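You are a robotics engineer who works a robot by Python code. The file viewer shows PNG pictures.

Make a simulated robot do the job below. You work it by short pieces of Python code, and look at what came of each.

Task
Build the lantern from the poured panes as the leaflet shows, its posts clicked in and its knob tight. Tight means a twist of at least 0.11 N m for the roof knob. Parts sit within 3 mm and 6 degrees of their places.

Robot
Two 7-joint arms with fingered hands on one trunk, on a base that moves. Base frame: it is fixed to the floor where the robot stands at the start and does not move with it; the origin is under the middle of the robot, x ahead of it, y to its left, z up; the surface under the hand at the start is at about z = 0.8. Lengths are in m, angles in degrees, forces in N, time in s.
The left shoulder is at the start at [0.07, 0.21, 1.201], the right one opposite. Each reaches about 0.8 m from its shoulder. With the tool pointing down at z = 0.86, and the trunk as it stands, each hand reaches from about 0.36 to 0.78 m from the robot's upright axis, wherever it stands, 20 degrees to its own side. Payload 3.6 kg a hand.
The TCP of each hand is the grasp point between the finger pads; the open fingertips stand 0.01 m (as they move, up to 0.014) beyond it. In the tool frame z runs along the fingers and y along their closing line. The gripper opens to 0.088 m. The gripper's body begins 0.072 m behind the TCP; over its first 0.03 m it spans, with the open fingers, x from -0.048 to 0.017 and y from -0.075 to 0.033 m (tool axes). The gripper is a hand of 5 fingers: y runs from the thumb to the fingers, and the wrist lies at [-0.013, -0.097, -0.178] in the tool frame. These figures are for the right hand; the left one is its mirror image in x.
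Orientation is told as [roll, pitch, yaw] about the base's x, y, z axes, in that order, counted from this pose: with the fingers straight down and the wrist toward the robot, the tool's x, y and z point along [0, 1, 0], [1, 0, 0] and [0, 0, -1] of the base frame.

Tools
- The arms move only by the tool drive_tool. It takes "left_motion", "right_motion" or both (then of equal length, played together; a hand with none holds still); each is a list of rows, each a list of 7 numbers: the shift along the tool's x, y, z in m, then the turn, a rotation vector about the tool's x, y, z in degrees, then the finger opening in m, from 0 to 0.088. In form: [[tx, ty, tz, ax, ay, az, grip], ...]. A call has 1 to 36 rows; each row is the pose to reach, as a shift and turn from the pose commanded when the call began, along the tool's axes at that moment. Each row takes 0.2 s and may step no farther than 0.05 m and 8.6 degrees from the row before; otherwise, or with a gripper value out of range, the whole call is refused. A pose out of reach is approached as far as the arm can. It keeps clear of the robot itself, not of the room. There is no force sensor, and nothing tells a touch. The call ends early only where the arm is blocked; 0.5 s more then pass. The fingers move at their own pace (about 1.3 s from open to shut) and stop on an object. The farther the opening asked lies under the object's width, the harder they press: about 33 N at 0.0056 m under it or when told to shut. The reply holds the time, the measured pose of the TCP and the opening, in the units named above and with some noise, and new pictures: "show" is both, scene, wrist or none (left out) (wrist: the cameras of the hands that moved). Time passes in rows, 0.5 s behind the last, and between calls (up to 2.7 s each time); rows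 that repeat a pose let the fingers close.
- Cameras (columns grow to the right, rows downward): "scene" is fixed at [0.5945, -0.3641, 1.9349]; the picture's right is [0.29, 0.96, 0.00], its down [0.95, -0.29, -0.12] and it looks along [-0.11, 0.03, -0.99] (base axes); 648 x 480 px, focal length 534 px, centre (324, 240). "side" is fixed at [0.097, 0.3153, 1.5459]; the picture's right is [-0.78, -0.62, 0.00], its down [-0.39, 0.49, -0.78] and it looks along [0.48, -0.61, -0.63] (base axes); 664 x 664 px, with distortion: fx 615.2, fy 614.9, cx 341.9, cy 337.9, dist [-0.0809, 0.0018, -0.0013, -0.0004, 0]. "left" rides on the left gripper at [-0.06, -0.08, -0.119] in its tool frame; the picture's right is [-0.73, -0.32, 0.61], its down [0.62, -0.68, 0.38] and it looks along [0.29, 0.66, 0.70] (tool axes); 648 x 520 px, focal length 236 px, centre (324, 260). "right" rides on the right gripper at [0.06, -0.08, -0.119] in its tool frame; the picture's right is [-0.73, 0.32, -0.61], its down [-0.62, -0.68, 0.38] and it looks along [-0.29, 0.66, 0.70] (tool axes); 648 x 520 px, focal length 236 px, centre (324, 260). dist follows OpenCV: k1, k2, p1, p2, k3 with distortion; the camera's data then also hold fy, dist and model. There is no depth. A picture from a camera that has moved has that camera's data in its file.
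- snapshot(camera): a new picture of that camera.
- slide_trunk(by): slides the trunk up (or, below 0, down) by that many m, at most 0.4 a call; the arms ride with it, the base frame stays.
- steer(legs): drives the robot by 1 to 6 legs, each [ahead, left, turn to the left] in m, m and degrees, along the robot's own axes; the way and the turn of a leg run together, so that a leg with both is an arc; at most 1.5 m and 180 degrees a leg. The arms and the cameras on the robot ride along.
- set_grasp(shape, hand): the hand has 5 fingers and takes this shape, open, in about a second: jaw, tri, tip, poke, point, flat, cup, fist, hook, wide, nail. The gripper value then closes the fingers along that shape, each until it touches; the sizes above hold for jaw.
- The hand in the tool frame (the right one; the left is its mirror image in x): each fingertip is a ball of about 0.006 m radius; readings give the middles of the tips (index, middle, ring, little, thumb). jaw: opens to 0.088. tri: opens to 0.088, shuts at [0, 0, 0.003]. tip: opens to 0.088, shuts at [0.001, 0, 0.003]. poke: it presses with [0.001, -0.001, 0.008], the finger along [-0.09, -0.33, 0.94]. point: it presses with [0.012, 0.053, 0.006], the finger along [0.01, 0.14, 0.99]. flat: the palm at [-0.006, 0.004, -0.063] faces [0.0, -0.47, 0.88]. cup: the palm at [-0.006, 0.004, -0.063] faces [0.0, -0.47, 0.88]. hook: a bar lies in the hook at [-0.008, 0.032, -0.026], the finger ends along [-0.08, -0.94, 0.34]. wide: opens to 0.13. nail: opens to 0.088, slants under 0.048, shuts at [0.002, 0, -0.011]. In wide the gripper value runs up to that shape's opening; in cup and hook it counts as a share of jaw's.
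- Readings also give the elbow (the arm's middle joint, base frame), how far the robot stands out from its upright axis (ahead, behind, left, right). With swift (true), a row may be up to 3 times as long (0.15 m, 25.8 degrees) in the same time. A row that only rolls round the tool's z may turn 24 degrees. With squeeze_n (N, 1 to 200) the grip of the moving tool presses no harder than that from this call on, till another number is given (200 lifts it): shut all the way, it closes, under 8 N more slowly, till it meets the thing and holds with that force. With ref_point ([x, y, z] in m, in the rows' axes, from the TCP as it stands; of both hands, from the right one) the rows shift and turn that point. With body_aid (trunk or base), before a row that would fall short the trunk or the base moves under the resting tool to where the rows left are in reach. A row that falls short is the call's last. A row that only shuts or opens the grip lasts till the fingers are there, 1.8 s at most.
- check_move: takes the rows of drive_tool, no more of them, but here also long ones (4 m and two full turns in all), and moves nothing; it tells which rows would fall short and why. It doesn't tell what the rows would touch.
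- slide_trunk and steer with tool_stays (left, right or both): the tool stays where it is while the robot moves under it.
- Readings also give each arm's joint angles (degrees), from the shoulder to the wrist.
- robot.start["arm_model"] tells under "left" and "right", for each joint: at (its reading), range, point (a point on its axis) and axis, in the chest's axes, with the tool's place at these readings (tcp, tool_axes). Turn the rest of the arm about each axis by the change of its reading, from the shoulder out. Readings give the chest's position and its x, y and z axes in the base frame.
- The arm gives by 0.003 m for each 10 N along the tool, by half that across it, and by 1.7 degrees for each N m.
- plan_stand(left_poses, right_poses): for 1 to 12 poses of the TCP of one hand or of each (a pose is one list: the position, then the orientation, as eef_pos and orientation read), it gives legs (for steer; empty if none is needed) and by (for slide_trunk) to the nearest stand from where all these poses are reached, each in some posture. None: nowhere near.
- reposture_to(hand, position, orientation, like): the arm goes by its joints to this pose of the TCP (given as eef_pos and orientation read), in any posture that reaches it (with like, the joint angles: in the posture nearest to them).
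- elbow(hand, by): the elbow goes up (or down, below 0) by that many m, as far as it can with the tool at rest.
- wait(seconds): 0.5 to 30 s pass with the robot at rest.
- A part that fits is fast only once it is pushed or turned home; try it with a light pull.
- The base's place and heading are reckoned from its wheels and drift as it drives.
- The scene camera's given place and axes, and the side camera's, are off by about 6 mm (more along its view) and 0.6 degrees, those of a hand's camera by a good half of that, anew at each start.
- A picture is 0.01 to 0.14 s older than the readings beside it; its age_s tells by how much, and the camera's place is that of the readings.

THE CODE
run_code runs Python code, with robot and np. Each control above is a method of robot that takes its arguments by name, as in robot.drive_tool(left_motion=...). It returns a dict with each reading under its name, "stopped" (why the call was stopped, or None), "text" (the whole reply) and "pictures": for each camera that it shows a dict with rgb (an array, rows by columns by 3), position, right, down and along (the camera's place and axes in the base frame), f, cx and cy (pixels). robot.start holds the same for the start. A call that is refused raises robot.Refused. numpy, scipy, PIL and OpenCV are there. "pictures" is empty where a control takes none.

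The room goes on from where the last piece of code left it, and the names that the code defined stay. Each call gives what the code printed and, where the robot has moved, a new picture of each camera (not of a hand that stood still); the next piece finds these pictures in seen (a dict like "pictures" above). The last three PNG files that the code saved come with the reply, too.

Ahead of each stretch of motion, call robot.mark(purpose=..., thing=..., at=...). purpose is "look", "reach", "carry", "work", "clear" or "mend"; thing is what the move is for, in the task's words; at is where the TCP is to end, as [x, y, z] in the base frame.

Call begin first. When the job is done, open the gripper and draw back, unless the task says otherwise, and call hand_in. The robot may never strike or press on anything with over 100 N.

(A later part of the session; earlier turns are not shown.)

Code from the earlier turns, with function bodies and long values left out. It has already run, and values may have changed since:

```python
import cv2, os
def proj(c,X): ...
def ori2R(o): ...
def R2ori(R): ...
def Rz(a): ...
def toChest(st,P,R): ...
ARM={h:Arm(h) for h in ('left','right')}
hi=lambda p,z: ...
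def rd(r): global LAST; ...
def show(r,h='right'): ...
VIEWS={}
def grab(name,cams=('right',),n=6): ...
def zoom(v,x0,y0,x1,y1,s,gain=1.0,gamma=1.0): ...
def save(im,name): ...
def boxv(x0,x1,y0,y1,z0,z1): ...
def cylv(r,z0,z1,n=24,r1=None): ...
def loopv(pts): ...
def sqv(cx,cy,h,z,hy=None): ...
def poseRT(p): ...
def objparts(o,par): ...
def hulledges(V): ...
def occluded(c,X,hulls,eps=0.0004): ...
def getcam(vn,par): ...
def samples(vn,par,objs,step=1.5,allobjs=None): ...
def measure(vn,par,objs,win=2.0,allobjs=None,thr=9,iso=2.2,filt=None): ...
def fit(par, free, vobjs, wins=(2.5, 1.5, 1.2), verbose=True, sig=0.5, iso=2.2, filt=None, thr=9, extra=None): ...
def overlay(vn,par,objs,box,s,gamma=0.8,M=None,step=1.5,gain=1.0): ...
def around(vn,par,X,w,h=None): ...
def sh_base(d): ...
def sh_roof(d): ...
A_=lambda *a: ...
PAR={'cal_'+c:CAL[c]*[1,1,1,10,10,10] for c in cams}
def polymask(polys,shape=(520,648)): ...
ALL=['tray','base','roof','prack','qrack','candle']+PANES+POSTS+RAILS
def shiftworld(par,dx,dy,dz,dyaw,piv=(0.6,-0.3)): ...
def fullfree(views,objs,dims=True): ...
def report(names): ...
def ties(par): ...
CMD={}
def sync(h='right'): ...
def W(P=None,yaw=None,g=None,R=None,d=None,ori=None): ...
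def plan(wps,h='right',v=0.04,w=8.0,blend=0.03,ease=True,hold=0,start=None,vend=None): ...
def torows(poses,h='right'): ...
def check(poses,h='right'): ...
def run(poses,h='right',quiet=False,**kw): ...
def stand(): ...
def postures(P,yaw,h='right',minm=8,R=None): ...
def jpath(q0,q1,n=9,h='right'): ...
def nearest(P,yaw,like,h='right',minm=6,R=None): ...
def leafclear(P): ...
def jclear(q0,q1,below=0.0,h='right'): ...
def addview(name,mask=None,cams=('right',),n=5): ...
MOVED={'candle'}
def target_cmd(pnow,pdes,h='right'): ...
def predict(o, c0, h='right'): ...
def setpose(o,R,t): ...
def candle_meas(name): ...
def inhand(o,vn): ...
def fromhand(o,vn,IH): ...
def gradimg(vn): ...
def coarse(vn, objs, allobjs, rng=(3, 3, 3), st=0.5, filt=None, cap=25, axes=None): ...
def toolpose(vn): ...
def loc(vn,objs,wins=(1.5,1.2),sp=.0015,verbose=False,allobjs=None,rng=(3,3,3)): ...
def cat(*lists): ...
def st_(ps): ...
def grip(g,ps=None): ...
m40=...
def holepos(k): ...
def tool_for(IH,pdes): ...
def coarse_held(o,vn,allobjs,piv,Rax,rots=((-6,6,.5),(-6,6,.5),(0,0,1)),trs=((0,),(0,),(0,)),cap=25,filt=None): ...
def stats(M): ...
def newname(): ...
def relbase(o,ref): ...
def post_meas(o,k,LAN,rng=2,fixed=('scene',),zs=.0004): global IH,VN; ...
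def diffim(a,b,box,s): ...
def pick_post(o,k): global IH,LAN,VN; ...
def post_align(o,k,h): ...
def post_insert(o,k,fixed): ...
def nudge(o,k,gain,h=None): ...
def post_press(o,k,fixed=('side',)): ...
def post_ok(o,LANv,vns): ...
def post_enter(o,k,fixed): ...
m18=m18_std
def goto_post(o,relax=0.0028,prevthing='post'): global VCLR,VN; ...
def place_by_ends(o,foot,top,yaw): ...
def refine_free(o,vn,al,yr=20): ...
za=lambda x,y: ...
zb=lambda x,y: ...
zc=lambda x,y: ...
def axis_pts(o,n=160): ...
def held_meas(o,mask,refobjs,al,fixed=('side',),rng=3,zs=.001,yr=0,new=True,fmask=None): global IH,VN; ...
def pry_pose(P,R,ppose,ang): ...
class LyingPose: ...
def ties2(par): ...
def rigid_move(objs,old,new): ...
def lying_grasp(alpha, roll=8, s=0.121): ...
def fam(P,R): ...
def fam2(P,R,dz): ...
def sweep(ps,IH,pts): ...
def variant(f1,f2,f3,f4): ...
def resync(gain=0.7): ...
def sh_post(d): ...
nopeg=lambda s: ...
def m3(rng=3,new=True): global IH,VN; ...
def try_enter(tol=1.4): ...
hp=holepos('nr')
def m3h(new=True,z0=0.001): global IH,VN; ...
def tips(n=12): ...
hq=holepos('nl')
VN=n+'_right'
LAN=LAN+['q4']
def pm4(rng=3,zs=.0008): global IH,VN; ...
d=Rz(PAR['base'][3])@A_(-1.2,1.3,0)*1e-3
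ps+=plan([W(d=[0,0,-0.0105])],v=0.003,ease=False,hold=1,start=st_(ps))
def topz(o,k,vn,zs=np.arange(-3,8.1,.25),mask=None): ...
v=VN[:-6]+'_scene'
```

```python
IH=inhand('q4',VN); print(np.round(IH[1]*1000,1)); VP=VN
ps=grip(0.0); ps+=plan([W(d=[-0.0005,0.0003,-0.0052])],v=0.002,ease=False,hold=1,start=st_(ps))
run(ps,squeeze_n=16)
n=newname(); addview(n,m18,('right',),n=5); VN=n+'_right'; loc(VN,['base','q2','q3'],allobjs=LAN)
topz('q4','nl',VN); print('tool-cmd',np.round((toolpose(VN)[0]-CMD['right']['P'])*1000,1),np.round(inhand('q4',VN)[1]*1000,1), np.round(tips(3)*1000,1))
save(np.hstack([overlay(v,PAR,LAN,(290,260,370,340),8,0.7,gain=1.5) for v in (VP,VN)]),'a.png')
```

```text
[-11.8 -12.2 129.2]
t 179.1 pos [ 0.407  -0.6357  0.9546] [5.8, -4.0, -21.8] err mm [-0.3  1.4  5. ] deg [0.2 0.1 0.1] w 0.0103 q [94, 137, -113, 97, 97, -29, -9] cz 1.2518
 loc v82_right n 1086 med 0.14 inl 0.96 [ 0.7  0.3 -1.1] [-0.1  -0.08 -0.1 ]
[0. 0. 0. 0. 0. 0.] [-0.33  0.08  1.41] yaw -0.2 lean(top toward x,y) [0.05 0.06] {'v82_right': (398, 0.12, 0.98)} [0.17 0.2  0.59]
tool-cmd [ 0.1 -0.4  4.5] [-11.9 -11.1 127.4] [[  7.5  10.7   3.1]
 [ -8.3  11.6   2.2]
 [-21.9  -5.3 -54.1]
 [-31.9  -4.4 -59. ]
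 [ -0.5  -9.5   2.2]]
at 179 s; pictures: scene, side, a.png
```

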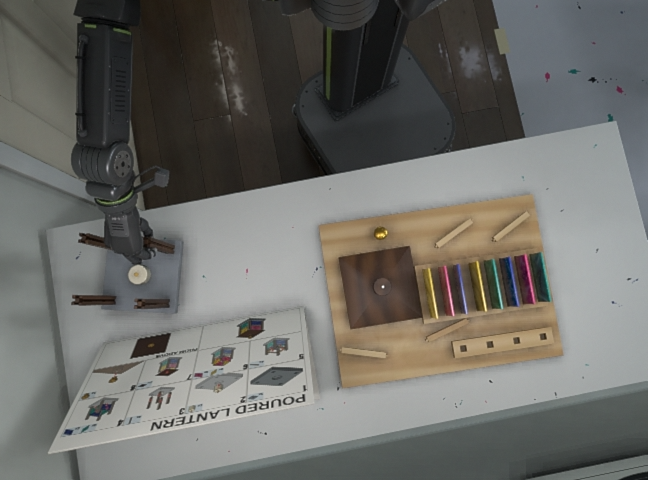

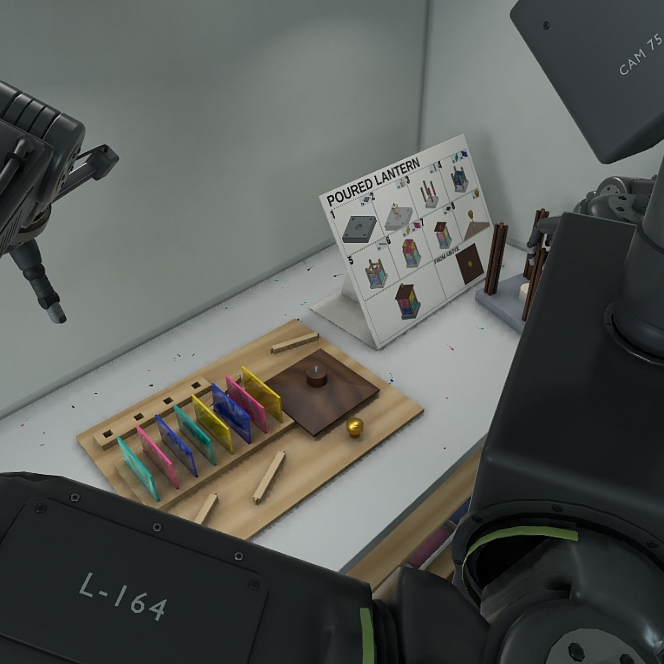

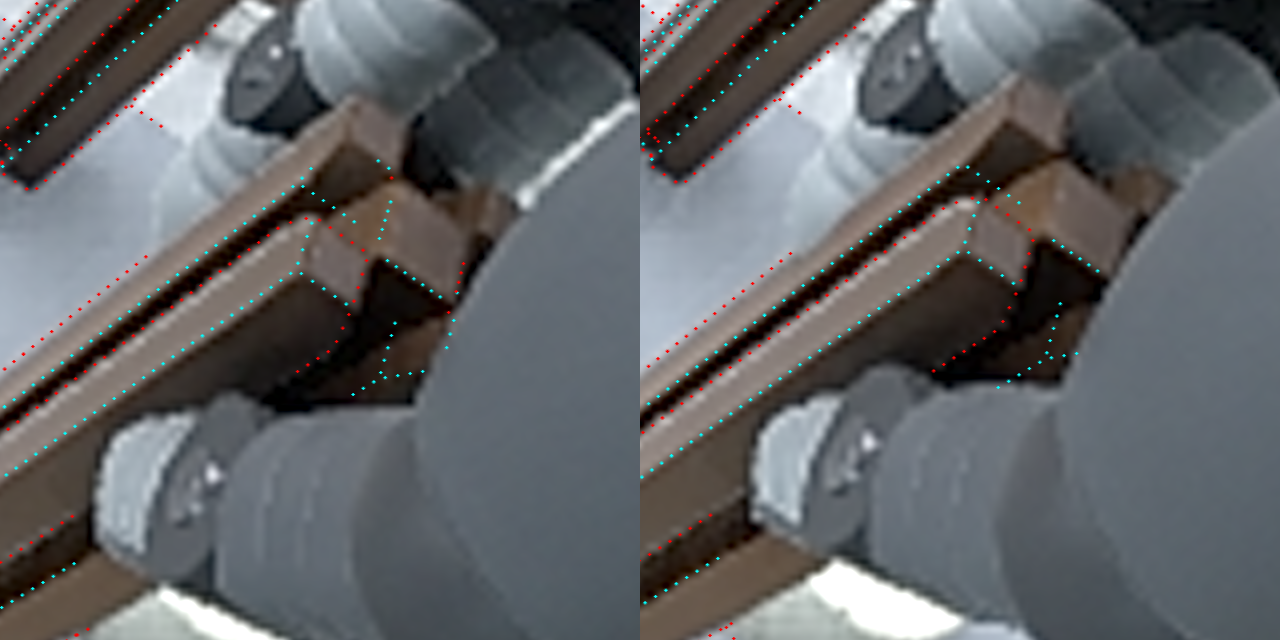

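```python
VP=VN
run(plan([W(d=[0,0,0.0077])],v=0.003,ease=False,hold=1))
n=newname(); addview(n,m18,('right','scene'),n=5); VN=n+'_right'; loc(VN,['base','q2','q3'],allobjs=LAN)
topz('q4','nl',VN); print('tool-cmd',np.round((toolpose(VN)[0]-CMD['right']['P'])*1000,1),np.round(inhand('q4',VN)[1]*1000,1), np.round(tips(3)*1000,1))
save(np.hstack([overlay(v,PAR,LAN,(290,260,370,340),8,0.7,gain=1.5) for v in (VP,VN)]),'a.png')
```

```text
t 180.0 pos [ 0.4084 -0.6385  0.9553] [6.2, -3.7, -21.9] err mm [ 1.1 -1.4 -2. ] deg [ 0.7  0.2 -0. ] w 0.01 q [94, 137, -113, 97, 97, -30, -9] cz 1.2516
 loc v83_right n 1090 med 0.15 inl 0.95 [-0.  -0.1 -0.3] [-0.03 -0.15 -0.03]
[0.     0.     0.     0.     0.     0.0003] [-0.29  0.02  1.63] yaw -0.2 lean(top toward x,y) [-0.05  0.1 ] {'v83_right': (407, 0.12, 0.99)} [0.17 0.19 0.58]
tool-cmd [ 0.4 -0.9 -2.3] [-11.8 -11.  128.1] [[  6.4  10.4   3. ]
 [ -8.3  11.5   2.3]
 [-21.8  -3.5 -54.6]
 [-31.6  -3.5 -58.6]
 [ -0.9 -10.4   2.4]]
at 180 s; pictures: scene, side, a.png
```

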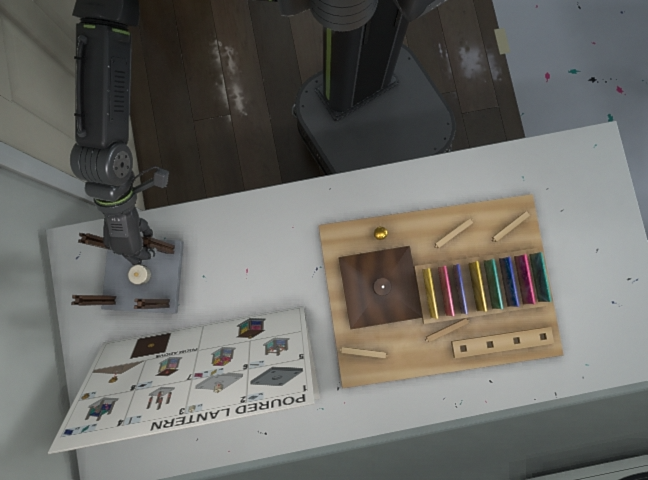

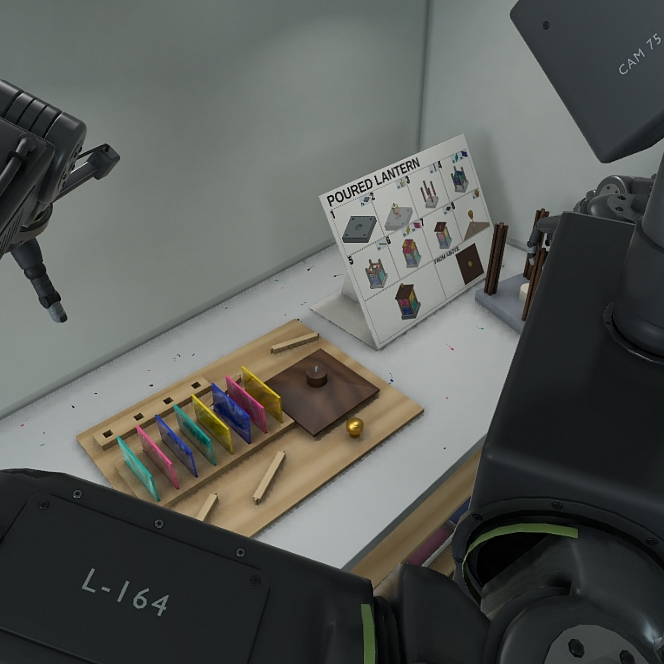

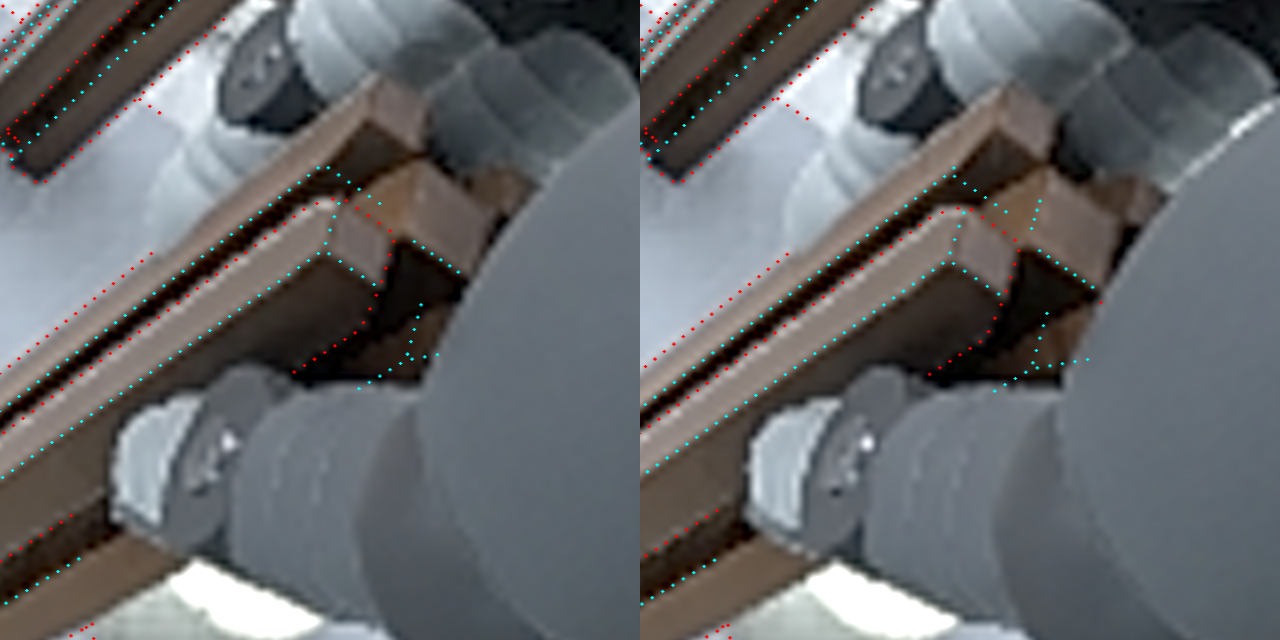

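```python
robot.mark(purpose='clear',thing='post',at=list(CMD['right']['P']+[0,0,0.05]))
VTH=VN
p1=plan([W(d=[0,0,-0.002])],v=0.003,ease=False); p1+=grip(0.044,p1)
run(p1,squeeze_n=200)
n=newname(); addview(n,m40,('right',),n=5); VN=n+'_right'; loc(VN,['base','q2','q3'],allobjs=LAN)
topz('q4','nl',VN); print(np.round(tips(2)*1000,1))
def gridim(vn,x0,box,s,ys=np.arange(-60,41,10),zs=np.arange(-60,11,10)):
    im=zoom(VIEWS[vn],*box,s,1.5,0.7).copy(); Pt,Rt=toolpose(vn); c=getcam(vn,PAR)
    def pt(y,z): return tuple(int(v) for v in (proj(c,Pt+Rt@A_(x0,y*1e-3,z*1e-3))[0]-box[:2])*s)
    for y in ys: cv2.line(im,pt(y,zs[0]),pt(y,zs[-1]),(255,0,0),1); cv2.putText(im,str(y),pt(y,zs[-1]+3),0,.5,(255,0,0),1)
    for z in zs: cv2.line(im,pt(ys[0],z),pt(ys[-1],z),(0,0,255),1); cv2.putText(im,str(z),pt(ys[-1]+3,z),0,.5,(0,0,255),1)
    return im
save(gridim('v80_right',0.0,(270,190,450,410),5),'a.png'); save(gridim('v80_right',0.007,(270,190,450,410),5),'b.png')
```

```text
t 182.0 pos [ 0.4091 -0.6371  0.9549] [6.1, -3.8, -21.9] err mm [ 1.8  0.  -0.4] deg [ 0.5  0.1 -0. ] w 0.0441 q [94, 137, -113, 97, 97, -30, -9] cz 1.2515
 loc v84_right n 1097 med 0.15 inl 0.95 [-0.5 -0.4 -0.3] [-0.03 -0.09 -0.2 ]
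[0.     0.     0.     0.     0.     0.0003] [-0.73  0.29  2.93] yaw -0.9 lean(top toward x,y) [-0.33  0.2 ] {'v84_right': (406, 0.11, 0.99)} [0.18 0.19 0.56]
[[  6.7  27.6   3.3]
 [ -7.5  28.8   3.5]
 [-21.4  -5.5 -46.7]
 [-31.7  -6.3 -51.8]
 [ -0.5 -28.3   2.1]]
at 182 s; pictures: scene, right, side, a.png, b.png
```

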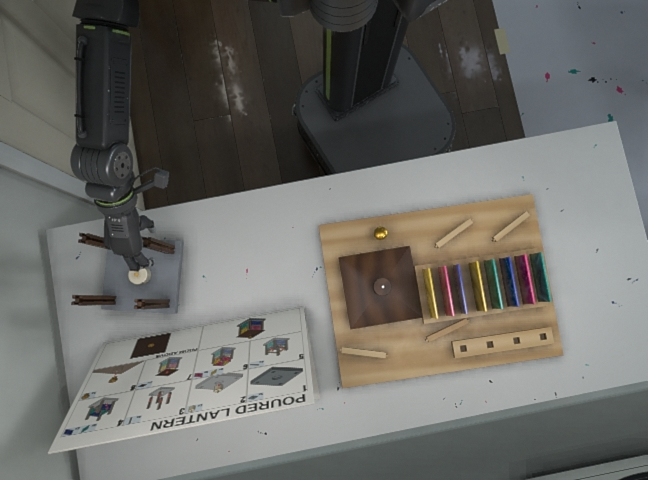

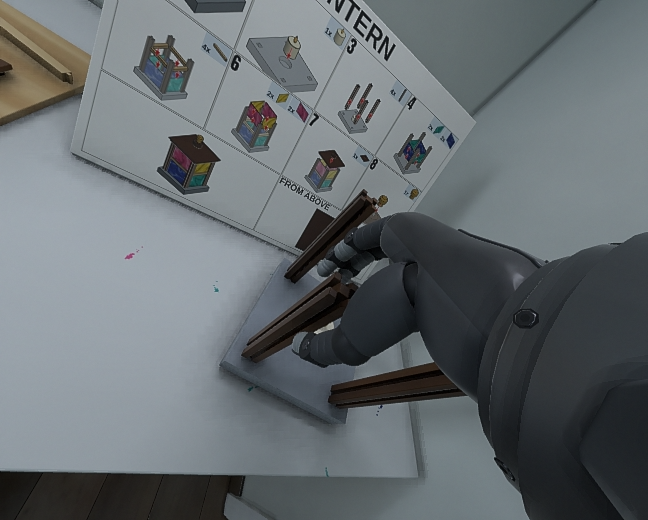

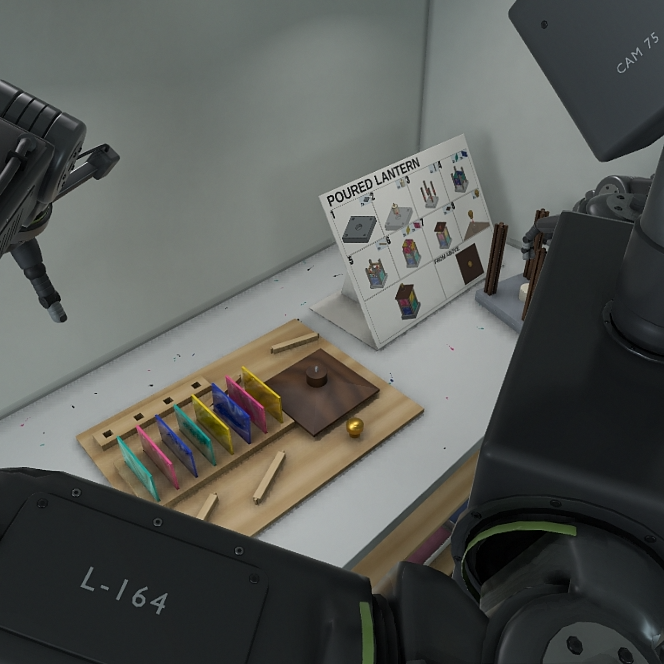

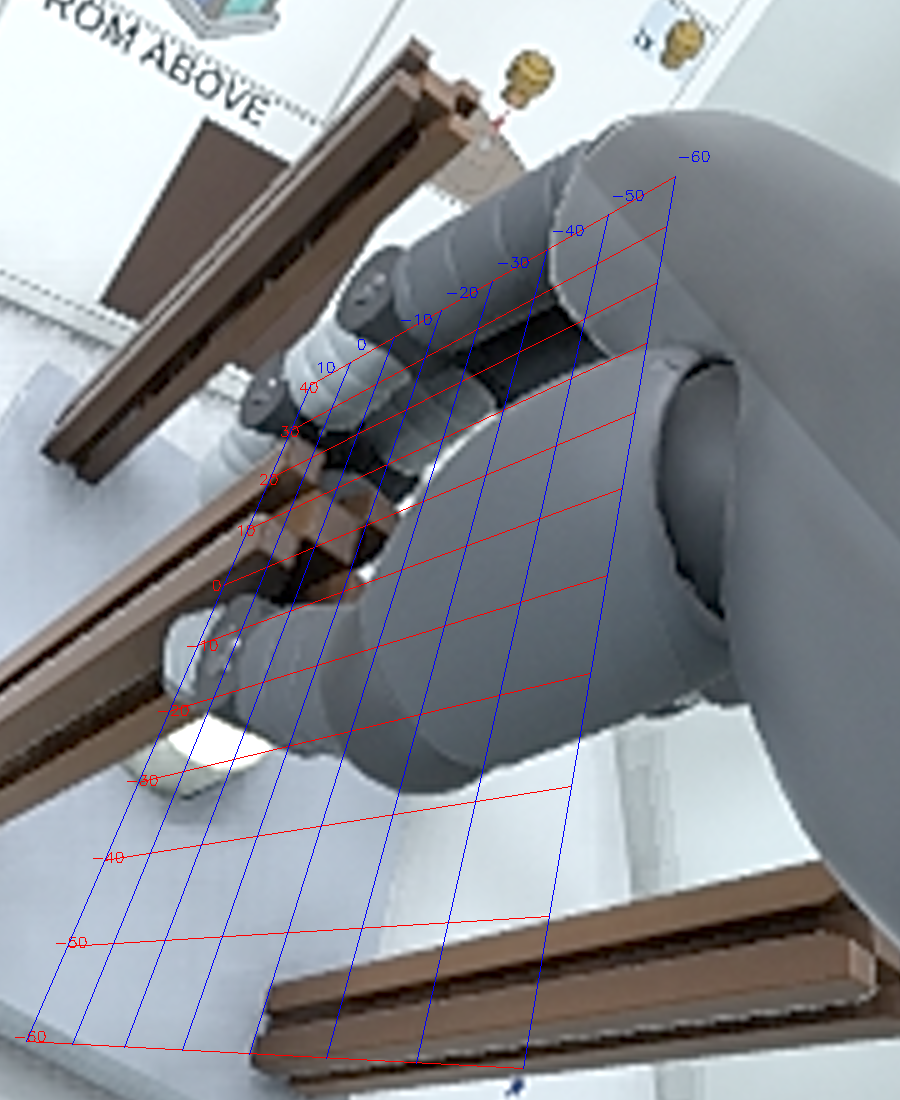

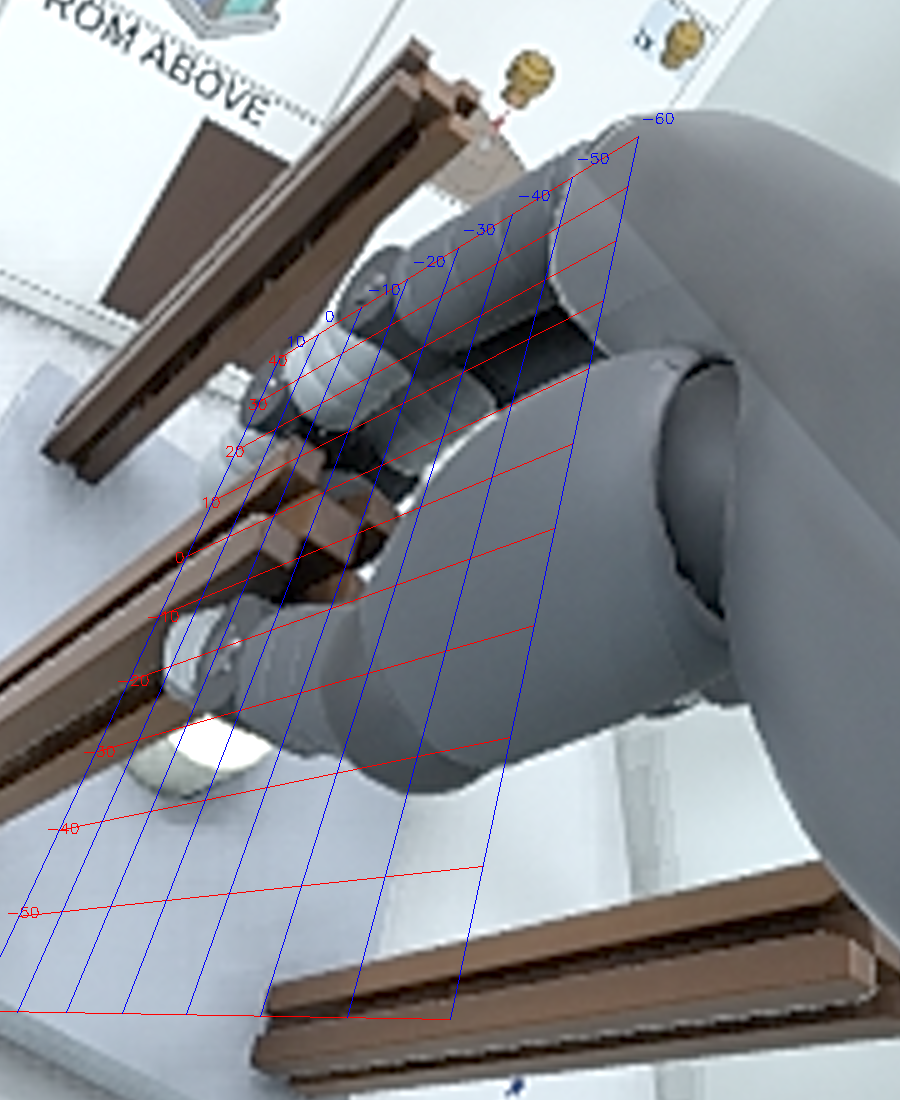

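```python
def gridim2(vn,Pt,Rt,x0,s,w=90,ys=np.arange(-60,61,10),zs=np.arange(-80,11,10)):
    c=getcam(vn,PAR); box=around(vn,PAR,Pt+Rt@A_(0,0,-0.03),w)
    im=zoom(VIEWS[vn],*box,s,1.3,0.7).copy()
    def pt(y,z): return tuple(int(v) for v in (proj(c,Pt+Rt@A_(x0,y*1e-3,z*1e-3))[0]-box[:2])*s)
    for y in ys: cv2.line(im,pt(y,zs[0]),pt(y,zs[-1]),(255,0,0),1); cv2.putText(im,str(y),pt(y,zs[-1]+7),0,.5,(255,0,0),1)
    for z in zs: cv2.line(im,pt(ys[0],z),pt(ys[-1],z),(0,0,255),1); cv2.putText(im,str(z),pt(ys[-1]+5,z),0,.5,(0,0,255),1)
    return im
for v in ('t0_scene','v74_scene'): PAR['v_'+v]=PAR['v_v13_scene'].copy()
save(np.hstack([gridim2('t0_scene',*toolpose('v62_right'),0,10),gridim2('v74_scene',*toolpose('v74_right'),0,10)]),'a.png')
```

```text
at 182 s; pictures: a.png
```

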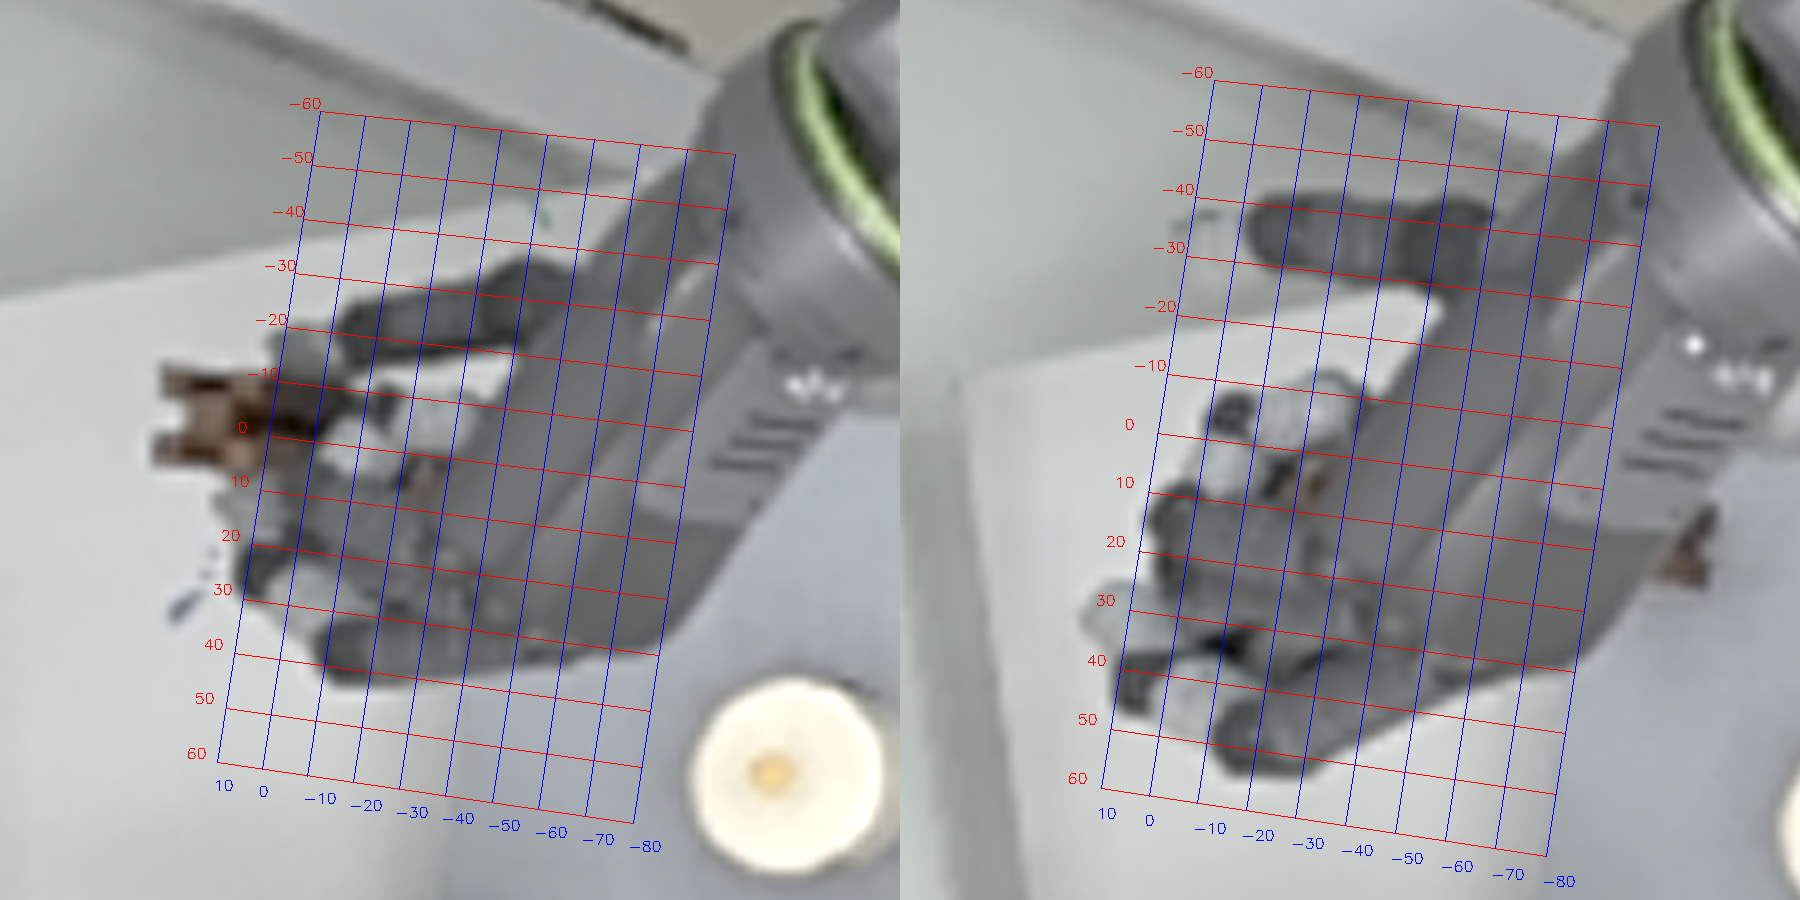

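```python
am=robot.start['arm_model']['right']; print({k:(v if k!='joints' else [j['range'] for j in v]) for k,v in am.items()} if isinstance(am,dict) else am)
b=PAR['base']
SIDES={'near':A_(-.055,0,0),'far':A_(.055,0,0),'left':A_(0,.055,0),'right':A_(0,-.055,0)}
def sidepos(k): b=PAR['base']; return b[:3]+Rz(b[3])@SIDES[k]
def bestp(P,yaw,R=None,dz=0,minm=4):
    s=list(stand()); s[3]+=dz; r=ARM['right'].solve(*toChest(s,P,ori2R([0,0,yaw]) if R is None else R))
    if r is None: return 'unreachable'
    Q,m,el,d=r; out=['d %.3f'%d]
    for bb in range(Q.shape[0]):
        ok=m[bb]>minm
        if not ok.any(): continue
        idx=np.where(ok)[0]; segs=np.split(idx,np.where(np.diff(idx)>1)[0]+1)
        for sg in segs:
            j=sg[m[bb,sg].argmax()]; out.append('br%d psi %d..%d m%d q%s el%s'%(bb,sg[0]*5-180,sg[-1]*5-180,m[bb,j],np.round(Q[bb,j]).astype(int).tolist(),np.round(Rz(s[2])@el[j]+[s[0],s[1],s[3]],2).tolist()))
    return '\n      '.join(out)
for nm,P,yaw in [('p8',[0.68,0.065,0.87],81.5),('p3',[0.655,-0.09,0.87],81.5),('p8-',[0.68,0.065,0.87],-98.5),('p5-',[0.665,-0.03,0.87],-98.5),('p3-',[0.655,-0.09,0.87],-98.5),('p1-',[0.645,-0.155,0.87],-98.5)]:
    print(nm,bestp(A_(*P),yaw))
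for k,yaw in [('near',-20),('far',-20),('left',-110),('right',-110),('left',70)]:
    for z in (1.05,0.886):
        P=sidepos(k)*[1,1,0]+[0,0,z]+ori2R([0,0,yaw])[:,0]*0.014; print(k,yaw,z,bestp(P,yaw))
```

```text
{'at': [-63.57, 66.36, 91.6, 126.32, 88.57, -80.92, 12.85], 'range': [[-66.0, 170.0], [-23.0, 147.0], [-147.0, 147.0], [2.0, 144.0], [-164.0, 164.0], [-81.0, 81.0], [-172.0, 172.0]], 'point': [[0.0676, -0.1406, 0.0005], [0.0676, -0.2086, 0.0006], [0.0345, -0.2929, -0.0158], [-0.019, -0.5013, -0.0413], [0.0669, -0.5092, 0.0045], [0.2377, -0.4656, 0.0947], [0.2709, -0.4656, 0.0509]], 'axis': [[0.0, -1.0, 0.0014], [-0.4469, 0.0013, 0.8946], [-0.3587, -0.9164, -0.1779], [-0.4695, 0.0124, 0.8828], [0.8625, 0.2203, 0.4556], [0.1771, -0.9747, 0.1362], [0.6043, -0.0016, -0.7968]], 'slides': [False, False, False, False, False, False, False], 'tcp': [0.3351, -0.4533, -0.0829], 'tool_axes': [[0.0001, 1.0, -0.0019], [1.0, -0.0001, 0.0031], [0.0031, -0.0019, -1.0]]}
p8 d 0.554
      br2 psi -135..-10 m40 q[74, 22, -103, 57, -63, 37, 132] el[0.49, -0.23, 1.17]
      br3 psi -125..-10 m44 q[74, 22, -103, 57, 117, -37, -48] el[0.49, -0.23, 1.17]
p3 d 0.500
      br2 psi -135..-40 m42 q[70, 48, -98, 78, -66, 38, 125] el[0.46, -0.36, 1.17]
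      br2 psi 125..135 m6 q[92, -17, 136, 78, 108, 71, 41] el[0.47, -0.07, 1.24]
      br3 psi -125..-40 m42 q[70, 48, -98, 78, 114, -38, -55] el[0.46, -0.36, 1.17]
      br3 psi 125..135 m6 q[92, -17, 136, 78, -72, -71, -139] el[0.47, -0.07, 1.24]
p8- unreachable
p5- d 0.585
p3- d 0.550
p1- d 0.518
near -20 1.05 d 0.449
      br0 psi -180..-100 m14 q[2, 133, -93, 94, 65, 34, 69] el[0.25, -0.45, 1.44]
      br0 psi -65..-60 m5 q[121, 139, -92, 94, -105, 74, 167] el[0.08, -0.48, 1.14]
      br0 psi 125..175 m15 q[-35, 132, -90, 94, 93, 60, 62] el[0.36, -0.43, 1.4]
      br1 psi -180..-155 m14 q[2, 133, -93, 94, -115, -34, -111] el[0.25, -0.45, 1.44]
      br1 psi -135..-60 m11 q[49, 135, -95, 94, 149, -22, -40] el[0.11, -0.48, 1.38]
      br1 psi 125..175 m15 q[-35, 132, -90, 94, -87, -60, -118] el[0.36, -0.43, 1.4]
      br2 psi -60..-60 m5 q[-59, 41, 88, 94, -105, 74, 167] el[0.08, -0.48, 1.14]
      br2 psi 125..160 m21 q[145, 48, 90, 94, 93, 60, 62] el[0.36, -0.43, 1.4]
      br3 psi -60..-60 m7 q[-59, 41, 88, 94, 75, -74, -13] el[0.08, -0.48, 1.14]
      br3 psi 125..160 m21 q[145, 48, 90, 94, -87, -60, -118] el[0.36, -0.43, 1.4]
near -20 0.886 d 0.487
      br0 psi -180..-75 m39 q[7, 108, -97, 83, 86, 30, 43] el[0.26, -0.51, 1.32]
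      br0 psi 145..175 m39 q[-4, 107, -91, 83, 90, 34, 43] el[0.28, -0.51, 1.32]
      br1 psi -180..-145 m37 q[27, 109, -109, 83, -103, -24, -134] el[0.23, -0.51, 1.31]
      br1 psi -135..-75 m20 q[90, 126, -127, 83, 116, -18, -27] el[0.11, -0.51, 1.24]
      br1 psi 145..175 m35 q[-25, 108, -78, 83, -83, -41, -136] el[0.31, -0.5, 1.31]
      br2 psi -80..-30 m18 q[-41, 33, 69, 83, -115, 61, 153] el[0.1, -0.44, 1.06]
      br2 psi 110..170 m33 q[136, 70, 112, 83, 103, 47, 46] el[0.34, -0.49, 1.3]
      br3 psi -80..-30 m21 q[-45, 34, 68, 83, 68, -57, -25] el[0.09, -0.44, 1.07]
      br3 psi 110..170 m33 q[136, 70, 112, 83, -77, -47, -134] el[0.34, -0.49, 1.3]
far -20 1.05 d 0.517
      br0 psi -180..-50 m28 q[32, 118, -81, 72, -21, 27, 139] el[0.21, -0.5, 1.36]
      br0 psi 130..175 m22 q[-18, 124, -75, 72, 58, 37, 90] el[0.32, -0.46, 1.39]
      br1 psi -180..-165 m24 q[-8, 123, -75, 72, -136, -32, -83] el[0.29, -0.47, 1.39]
      br1 psi -140..-50 m30 q[69, 117, -90, 72, 115, -40, -17] el[0.17, -0.52, 1.29]
      br1 psi 130..175 m22 q[-18, 124, -75, 72, -122, -37, -90] el[0.32, -0.46, 1.39]
      br2 psi -70..-50 m7 q[-44, 59, 76, 72, -111, 72, 164] el[0.19, -0.51, 1.15]
      br2 psi 110..175 m30 q[139, 52, 104, 72, 83, 51, 83] el[0.37, -0.44, 1.37]
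      br3 psi -70..-50 m11 q[-49, 60, 77, 72, 73, -69, -14] el[0.18, -0.51, 1.16]
      br3 psi 110..175 m30 q[139, 52, 104, 72, -97, -51, -97] el[0.37, -0.44, 1.37]
far -20 0.886 d 0.550
      br0 psi -180..-35 m49 q[11, 97, -82, 59, 35, 21, 92] el[0.28, -0.51, 1.26]
      br0 psi 170..175 m14 q[-51, 103, -43, 59, 72, 31, 75] el[0.33, -0.49, 1.27]
      br1 psi -180..-155 m36 q[-22, 99, -58, 59, -128, -24, -98] el[0.3, -0.51, 1.27]
      br1 psi -135..-35 m19 q[150, 127, -127, 59, 70, -53, -27] el[0.2, -0.48, 1.1]
      br1 psi 170..175 m14 q[-51, 103, -43, 59, -108, -31, -105] el[0.33, -0.49, 1.27]
      br2 psi -180..-170 m17 q[146, 80, 129, 59, 59, 27, 79] el[0.31, -0.5, 1.27]
      br2 psi -105..5 m21 q[-21, 49, 59, 59, -120, 59, 149] el[0.21, -0.47, 1.07]
      br2 psi 65..175 m18 q[75, 54, 129, 59, 125, 62, 81] el[0.41, -0.43, 1.19]
      br3 psi -180..-170 m17 q[146, 80, 129, 59, -121, -27, -101] el[0.31, -0.5, 1.27]
      br3 psi -105..10 m30 q[-33, 54, 51, 59, 74, -50, -26] el[0.19, -0.49, 1.11]
      br3 psi 60..175 m18 q[75, 54, 129, 59, -55, -62, -99] el[0.41, -0.43, 1.19]
left -110 1.05 d 0.457
      br0 psi -180..-125 m22 q[0, 125, -53, 92, -88, 58, -61] el[0.28, -0.47, 1.41]
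      br0 psi 170..175 m7 q[-30, 139, -56, 92, -56, 33, -72] el[0.37, -0.39, 1.43]
      br1 psi -180..-125 m22 q[0, 125, -53, 92, 92, -58, 119] el[0.28, -0.47, 1.41]
      br1 psi 170..175 m7 q[-30, 139, -56, 92, 124, -33, 108] el[0.37, -0.39, 1.43]
      br2 psi -180..-170 m15 q[154, 43, 125, 92, -62, 36, -69] el[0.36, -0.41, 1.43]
      br2 psi 60..175 m34 q[121, 27, 112, 92, 26, 25, -133] el[0.46, -0.31, 1.38]
      br3 psi -180..-170 m15 q[154, 43, 125, 92, 118, -36, 111] el[0.36, -0.41, 1.43]
      br3 psi 60..135 m43 q[102, 22, 102, 92, -115, -38, 22] el[0.49, -0.28, 1.31]
      br3 psi 155..175 m24 q[143, 37, 122, 92, 139, -28, 98] el[0.4, -0.37, 1.43]
left -110 0.886 d 0.494
      br0 psi -180..-115 m31 q[-34, 106, -31, 81, -100, 48, -46] el[0.33, -0.49, 1.3]
      br0 psi 170..175 m7 q[-58, 123, -32, 81, -76, 29, -48] el[0.4, -0.44, 1.31]
      br1 psi -180..-115 m31 q[-34, 106, -31, 81, 80, -48, 134] el[0.33, -0.49, 1.3]
      br1 psi 170..175 m7 q[-58, 123, -32, 81, 104, -29, 132] el[0.4, -0.44, 1.31]
      br2 psi -145..-145 m5 q[161, 79, 142, 81, -106, 55, -48] el[0.31, -0.5, 1.28]
      br2 psi 30..155 m22 q[87, 30, 125, 81, 64, 23, -147] el[0.49, -0.32, 1.22]
      br3 psi -145..-145 m5 q[161, 79, 142, 81, 74, -55, 132] el[0.31, -0.5, 1.28]
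      br3 psi 30..130 m37 q[68, 21, 109, 81, -87, -42, 26] el[0.48, -0.28, 1.14]
      br3 psi 150..155 m7 q[107, 45, 140, 81, 147, -15, 107] el[0.45, -0.38, 1.29]
right -110 1.05 d 0.520
      br0 psi -180..-110 m28 q[2, 118, -64, 71, -78, 50, -83] el[0.28, -0.49, 1.38]
      br0 psi 135..175 m21 q[-27, 126, -64, 71, -44, 34, -95] el[0.35, -0.45, 1.39]
      br1 psi -180..-110 m28 q[2, 118, -64, 71, 102, -50, 97] el[0.28, -0.49, 1.38]
      br1 psi 135..135 m6 q[-59, 135, -72, 71, -153, -30, 40] el[0.42, -0.4, 1.35]
      br1 psi 165..175 m21 q[-27, 126, -64, 71, 136, -34, 85] el[0.35, -0.45, 1.39]
      br2 psi -180..-175 m12 q[158, 55, 116, 71, -51, 36, -92] el[0.33, -0.46, 1.39]
      br2 psi 50..175 m37 q[125, 46, 109, 71, 18, 29, -134] el[0.42, -0.41, 1.35]
      br3 psi -180..-175 m12 q[158, 55, 116, 71, 129, -36, 88] el[0.33, -0.46, 1.39]
      br3 psi 50..135 m40 q[102, 42, 100, 71, -118, -41, 22] el[0.45, -0.38, 1.29]
      br3 psi 165..175 m20 q[149, 53, 115, 71, 143, -32, 80] el[0.36, -0.44, 1.39]
right -110 0.886 d 0.553
      br0 psi -180..-135 m35 q[-14, 95, -48, 57, -94, 45, -72] el[0.3, -0.51, 1.25]
      br0 psi -70..-70 m4 q[153, 120, -142, 57, -154, 76, -95] el[0.23, -0.49, 1.12]
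      br1 psi -180..-135 m35 q[-14, 95, -48, 57, 86, -45, 108] el[0.3, -0.51, 1.25]
      br1 psi -70..-70 m4 q[153, 120, -142, 57, 26, -76, 85] el[0.23, -0.49, 1.12]
      br2 psi -115..-70 m15 q[-49, 73, 28, 57, -128, 65, -81] el[0.24, -0.51, 1.18]
      br2 psi -5..145 m24 q[45, 38, 99, 57, 111, 55, -148] el[0.4, -0.38, 1.09]
      br3 psi -115..-70 m15 q[-49, 73, 28, 57, 52, -65, 99] el[0.24, -0.51, 1.18]
      br3 psi -5..130 m35 q[57, 41, 110, 57, -85, -46, 29] el[0.42, -0.38, 1.13]
left 70 1.05 d 0.576
left 70 0.886 unreachable
at 182 s; pictures: none, as the robot has not moved
```

```python
def Pz(P,z): return A_(P[0],P[1],z)
def rowsof(lst,g=0.02): return [(A_(*p),ori2R([0,0,y]),g) for p,y in lst]
c=CMD['right']['P']
pre=[(Pz(c,1.02),-20),([0.54,-0.42,1.02],15),([0.63,-0.15,0.98],60),([0.68,0.065,0.93],81.5),([0.68,0.065,0.87],81.5),([0.68,0.065,0.96],81.5)]
for k,yaw in [('left',-110),('right',-110),('near',-20),('far',-20)]:
    P=sidepos(k)+ori2R([0,0,yaw])[:,0]*0.014
    for nm,mid in [('a',[([0.62,-0.15,1.03],30),([0.55,-0.35,1.07],-30 if yaw<-50 else 0),([0.48,-0.55,1.07],-85 if yaw<-50 else -15)]),
                   ('b',[([0.62,-0.15,1.03],50),([0.55,-0.35,1.07],10),([0.48,-0.55,1.07],-20),(Pz(P,1.07),-20),(Pz(P,1.07),(yaw-20)/2)])]:
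        t=check(rowsof(pre+mid+[(Pz(P,1.06),yaw),(Pz(P,0.886),yaw)])); print(k,nm,t.split('\n')[0])
```

```text
left a every row is in reach
left b every row is in reach
right a every row is in reach
right b every row is in reach
near a every row is in reach
near b every row is in reach
far a every row is in reach
far b every row is in reach
at 182 s; pictures: scene, side
```

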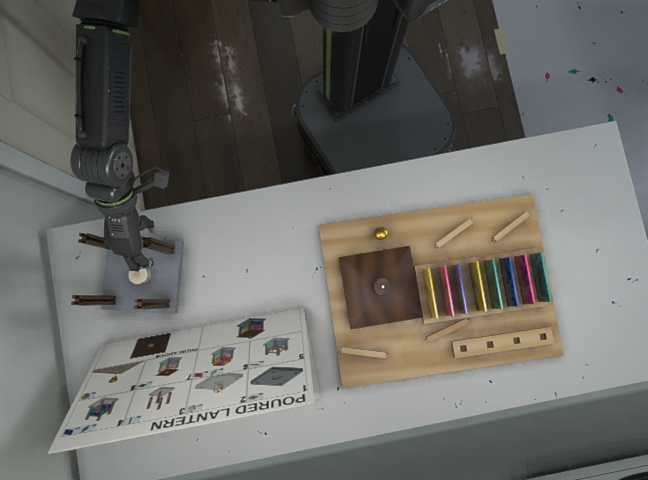

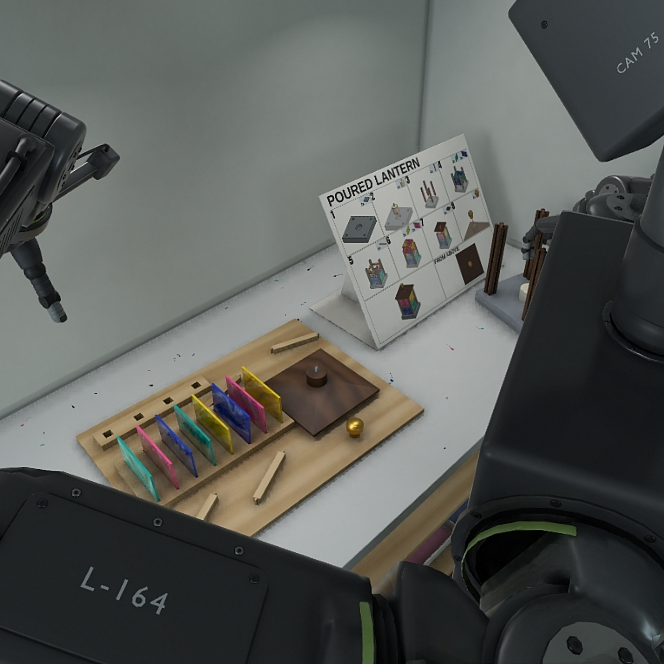

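```python
hq=holepos('nl'); PAR['q4']=A_(hq[0],hq[1],hq[2]+0.0005,PAR['base'][3],0,0); PAR['q3']=A_(hp[0],hp[1],hp[2]+0.0005,PAR['base'][3],0,0)
MOVED|={'q3','q4'}
XOFF=0.014
def pane_grasp(o,depth=0.007,yoff=0.0,xoff=XOFF):
    Rp,tp=poseRT(PAR[o]); R=ori2R([0,0,PAR[o][3]])
    return tp-Rp[:,2]*depth+R[:,0]*xoff+R[:,1]*yoff,R
Pg,Rg=pane_grasp('p8'); print(Pg,R2ori(Rg))
c=CMD['right']['P']
p1=plan([W(d=[0,0,0.044])],v=0.025,ease=False)
p2=plan([W(c+[0.035,0.07,0.06],-12),W([0.54,-0.40,1.0],18,0.03),W([0.63,-0.13,0.955],62,0.02),W(Pg+[-0.003,-0.02,0.05],R=Rg,g=0.017),W(Pg+[0,0,0.028],R=Rg)],start=st_(p1),blend=0.025)
txt=check(p1+p2+plan([W(Pg)],start=st_(p2))); print(len(p1+p2),txt.split('\n')[0]); assert txt.startswith('every')
robot.mark(purpose='clear',thing='post',at=list(p1[-1][0])); run(p1)
n=newname(); addview(n,m40,('right',),n=5); VN=n+'_right'; VQ4=VN
loc(VN,['base','q2','q3'],allobjs=LAN)
M,SD=fit(PAR,{'q4':(range(6),None,[.001,.001,.002,2,1,1])},{v:(['q4'],LAN) for v in (VN,'v84_right')},wins=(1.5,1.2),verbose=False,thr=6); print(relbase('q4',hq),stats(M),SD['q4'][:3]*1000)
save(overlay(VN,PAR,LAN,(180,200,440,460),4),'a.png')
```

```text
[0.6646 0.0683 0.8706] [ 0.      0.     81.6195]
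24 every row is in reach
t 183.0 pos [ 0.4096 -0.6387  0.9988] [6.1, -3.7, -21.9] err mm [ 2.3 -1.6 -0.5] deg [ 0.6  0.2 -0. ] w 0.0441 q [89, 139, -105, 100, 99, -34, -7] cz 1.2515
 loc v85_right n 911 med 0.14 inl 0.95 [-0.4  0.2  0. ] [ 0.04 -0.12 -0.17]
(array([-0.21,  0.11,  1.5 ]), 'yaw -0.5', 'lean(top toward x,y)', array([-0.08,  0.04])) {'v85_right': (410, 0.14, 0.94), 'v84_right': (404, 0.14, 0.99)} [0.1265 0.1413 0.4195]
at 183 s; pictures: scene, right, side, a.png
```

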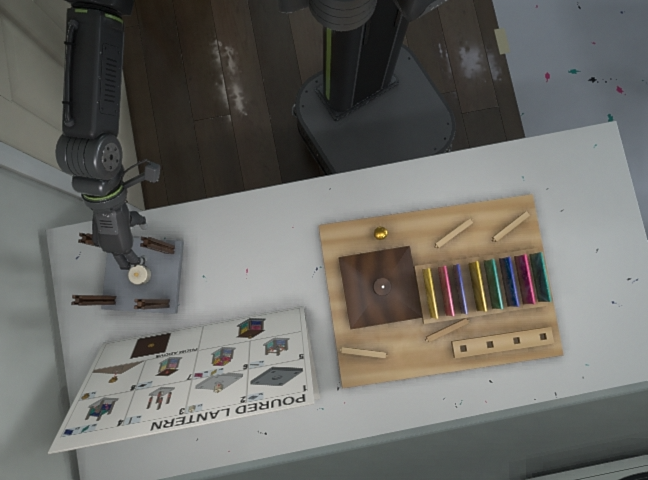

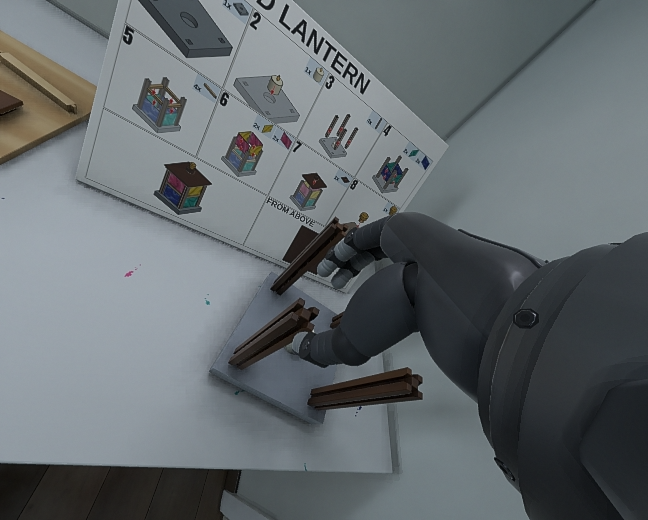

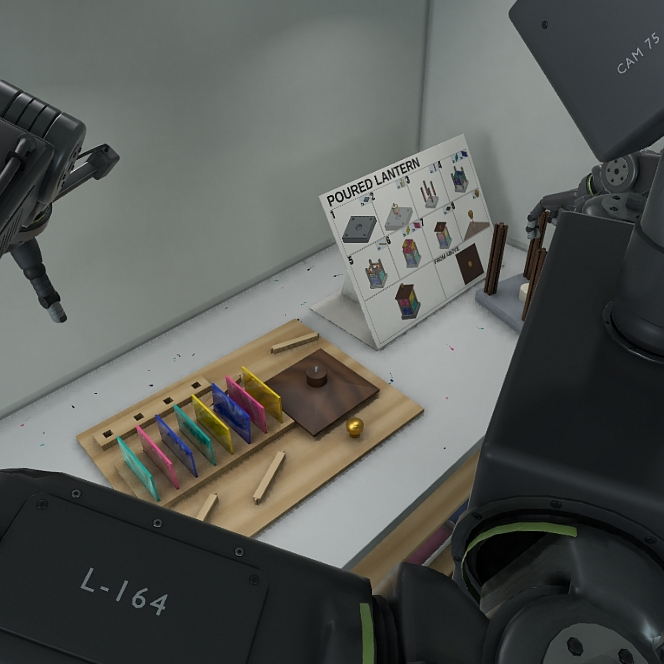

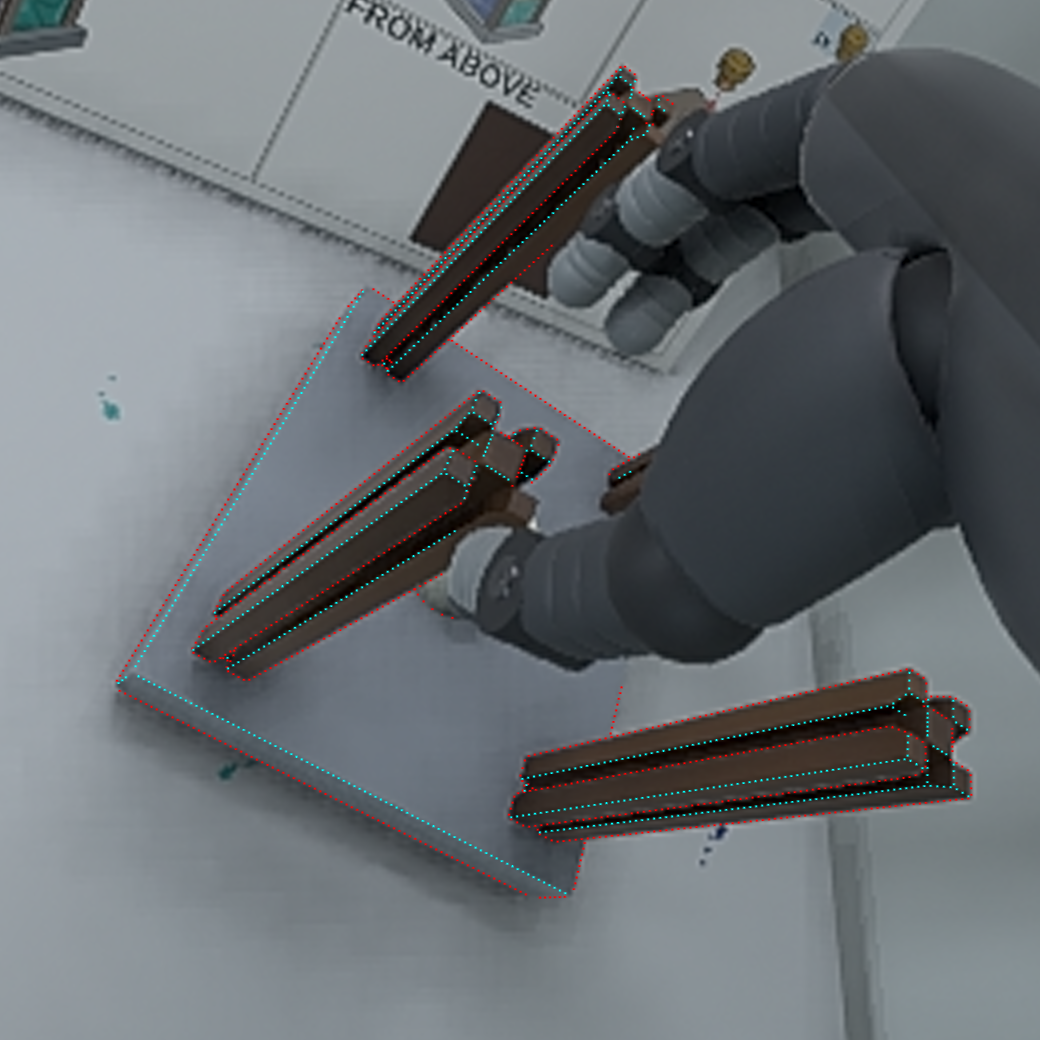

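```python
robot.mark(purpose='reach',thing='teal pane',at=list(Pg))
run(p2)
n=newname(); addview(n,m18,('right','scene','side'),n=4); VN=n+'_right'
TR=[x for x in ALL if x not in MOVED and x!='base']
loc(VN,[x for x in TR],allobjs=TR); print('tool-cmd',np.round((toolpose(VN)[0]-CMD['right']['P'])*1000,1),np.round(tips(6)*1000,1))
save(overlay(VN,PAR,TR,(100,100,500,500),3),'a.png')
v=n+'_side'; PAR['v_'+v]=PAR['v_v13_side'].copy()
save(overlay(v,PAR,TR,around(v,PAR,CMD['right']['P'],160),6),'b.png')
```

```text
t 187.9 pos [0.6629 0.0689 0.8995] [0.1, -0.2, 81.6] err mm [-1.7  0.6  0.9] deg [ 0.2  0.1 -0. ] w 0.0155 q [73, 27, -94, 69, 101, -40, -34] cz 1.2508
 loc v86_right n 1324 med 0.19 inl 0.90 [ 0.9 -0.7  0.4] [ 0.11 -0.05  0.1 ]
tool-cmd [-1.7  0.9  0.8] [[ 10.   14.8   3.5]
 [ -6.   13.6   3.5]
 [-19.   -6.2 -46.5]
 [-29.3  -7.2 -52.5]
 [  1.9 -15.2   2.5]]
at 188 s; pictures: scene, right, side, a.png, b.png
```

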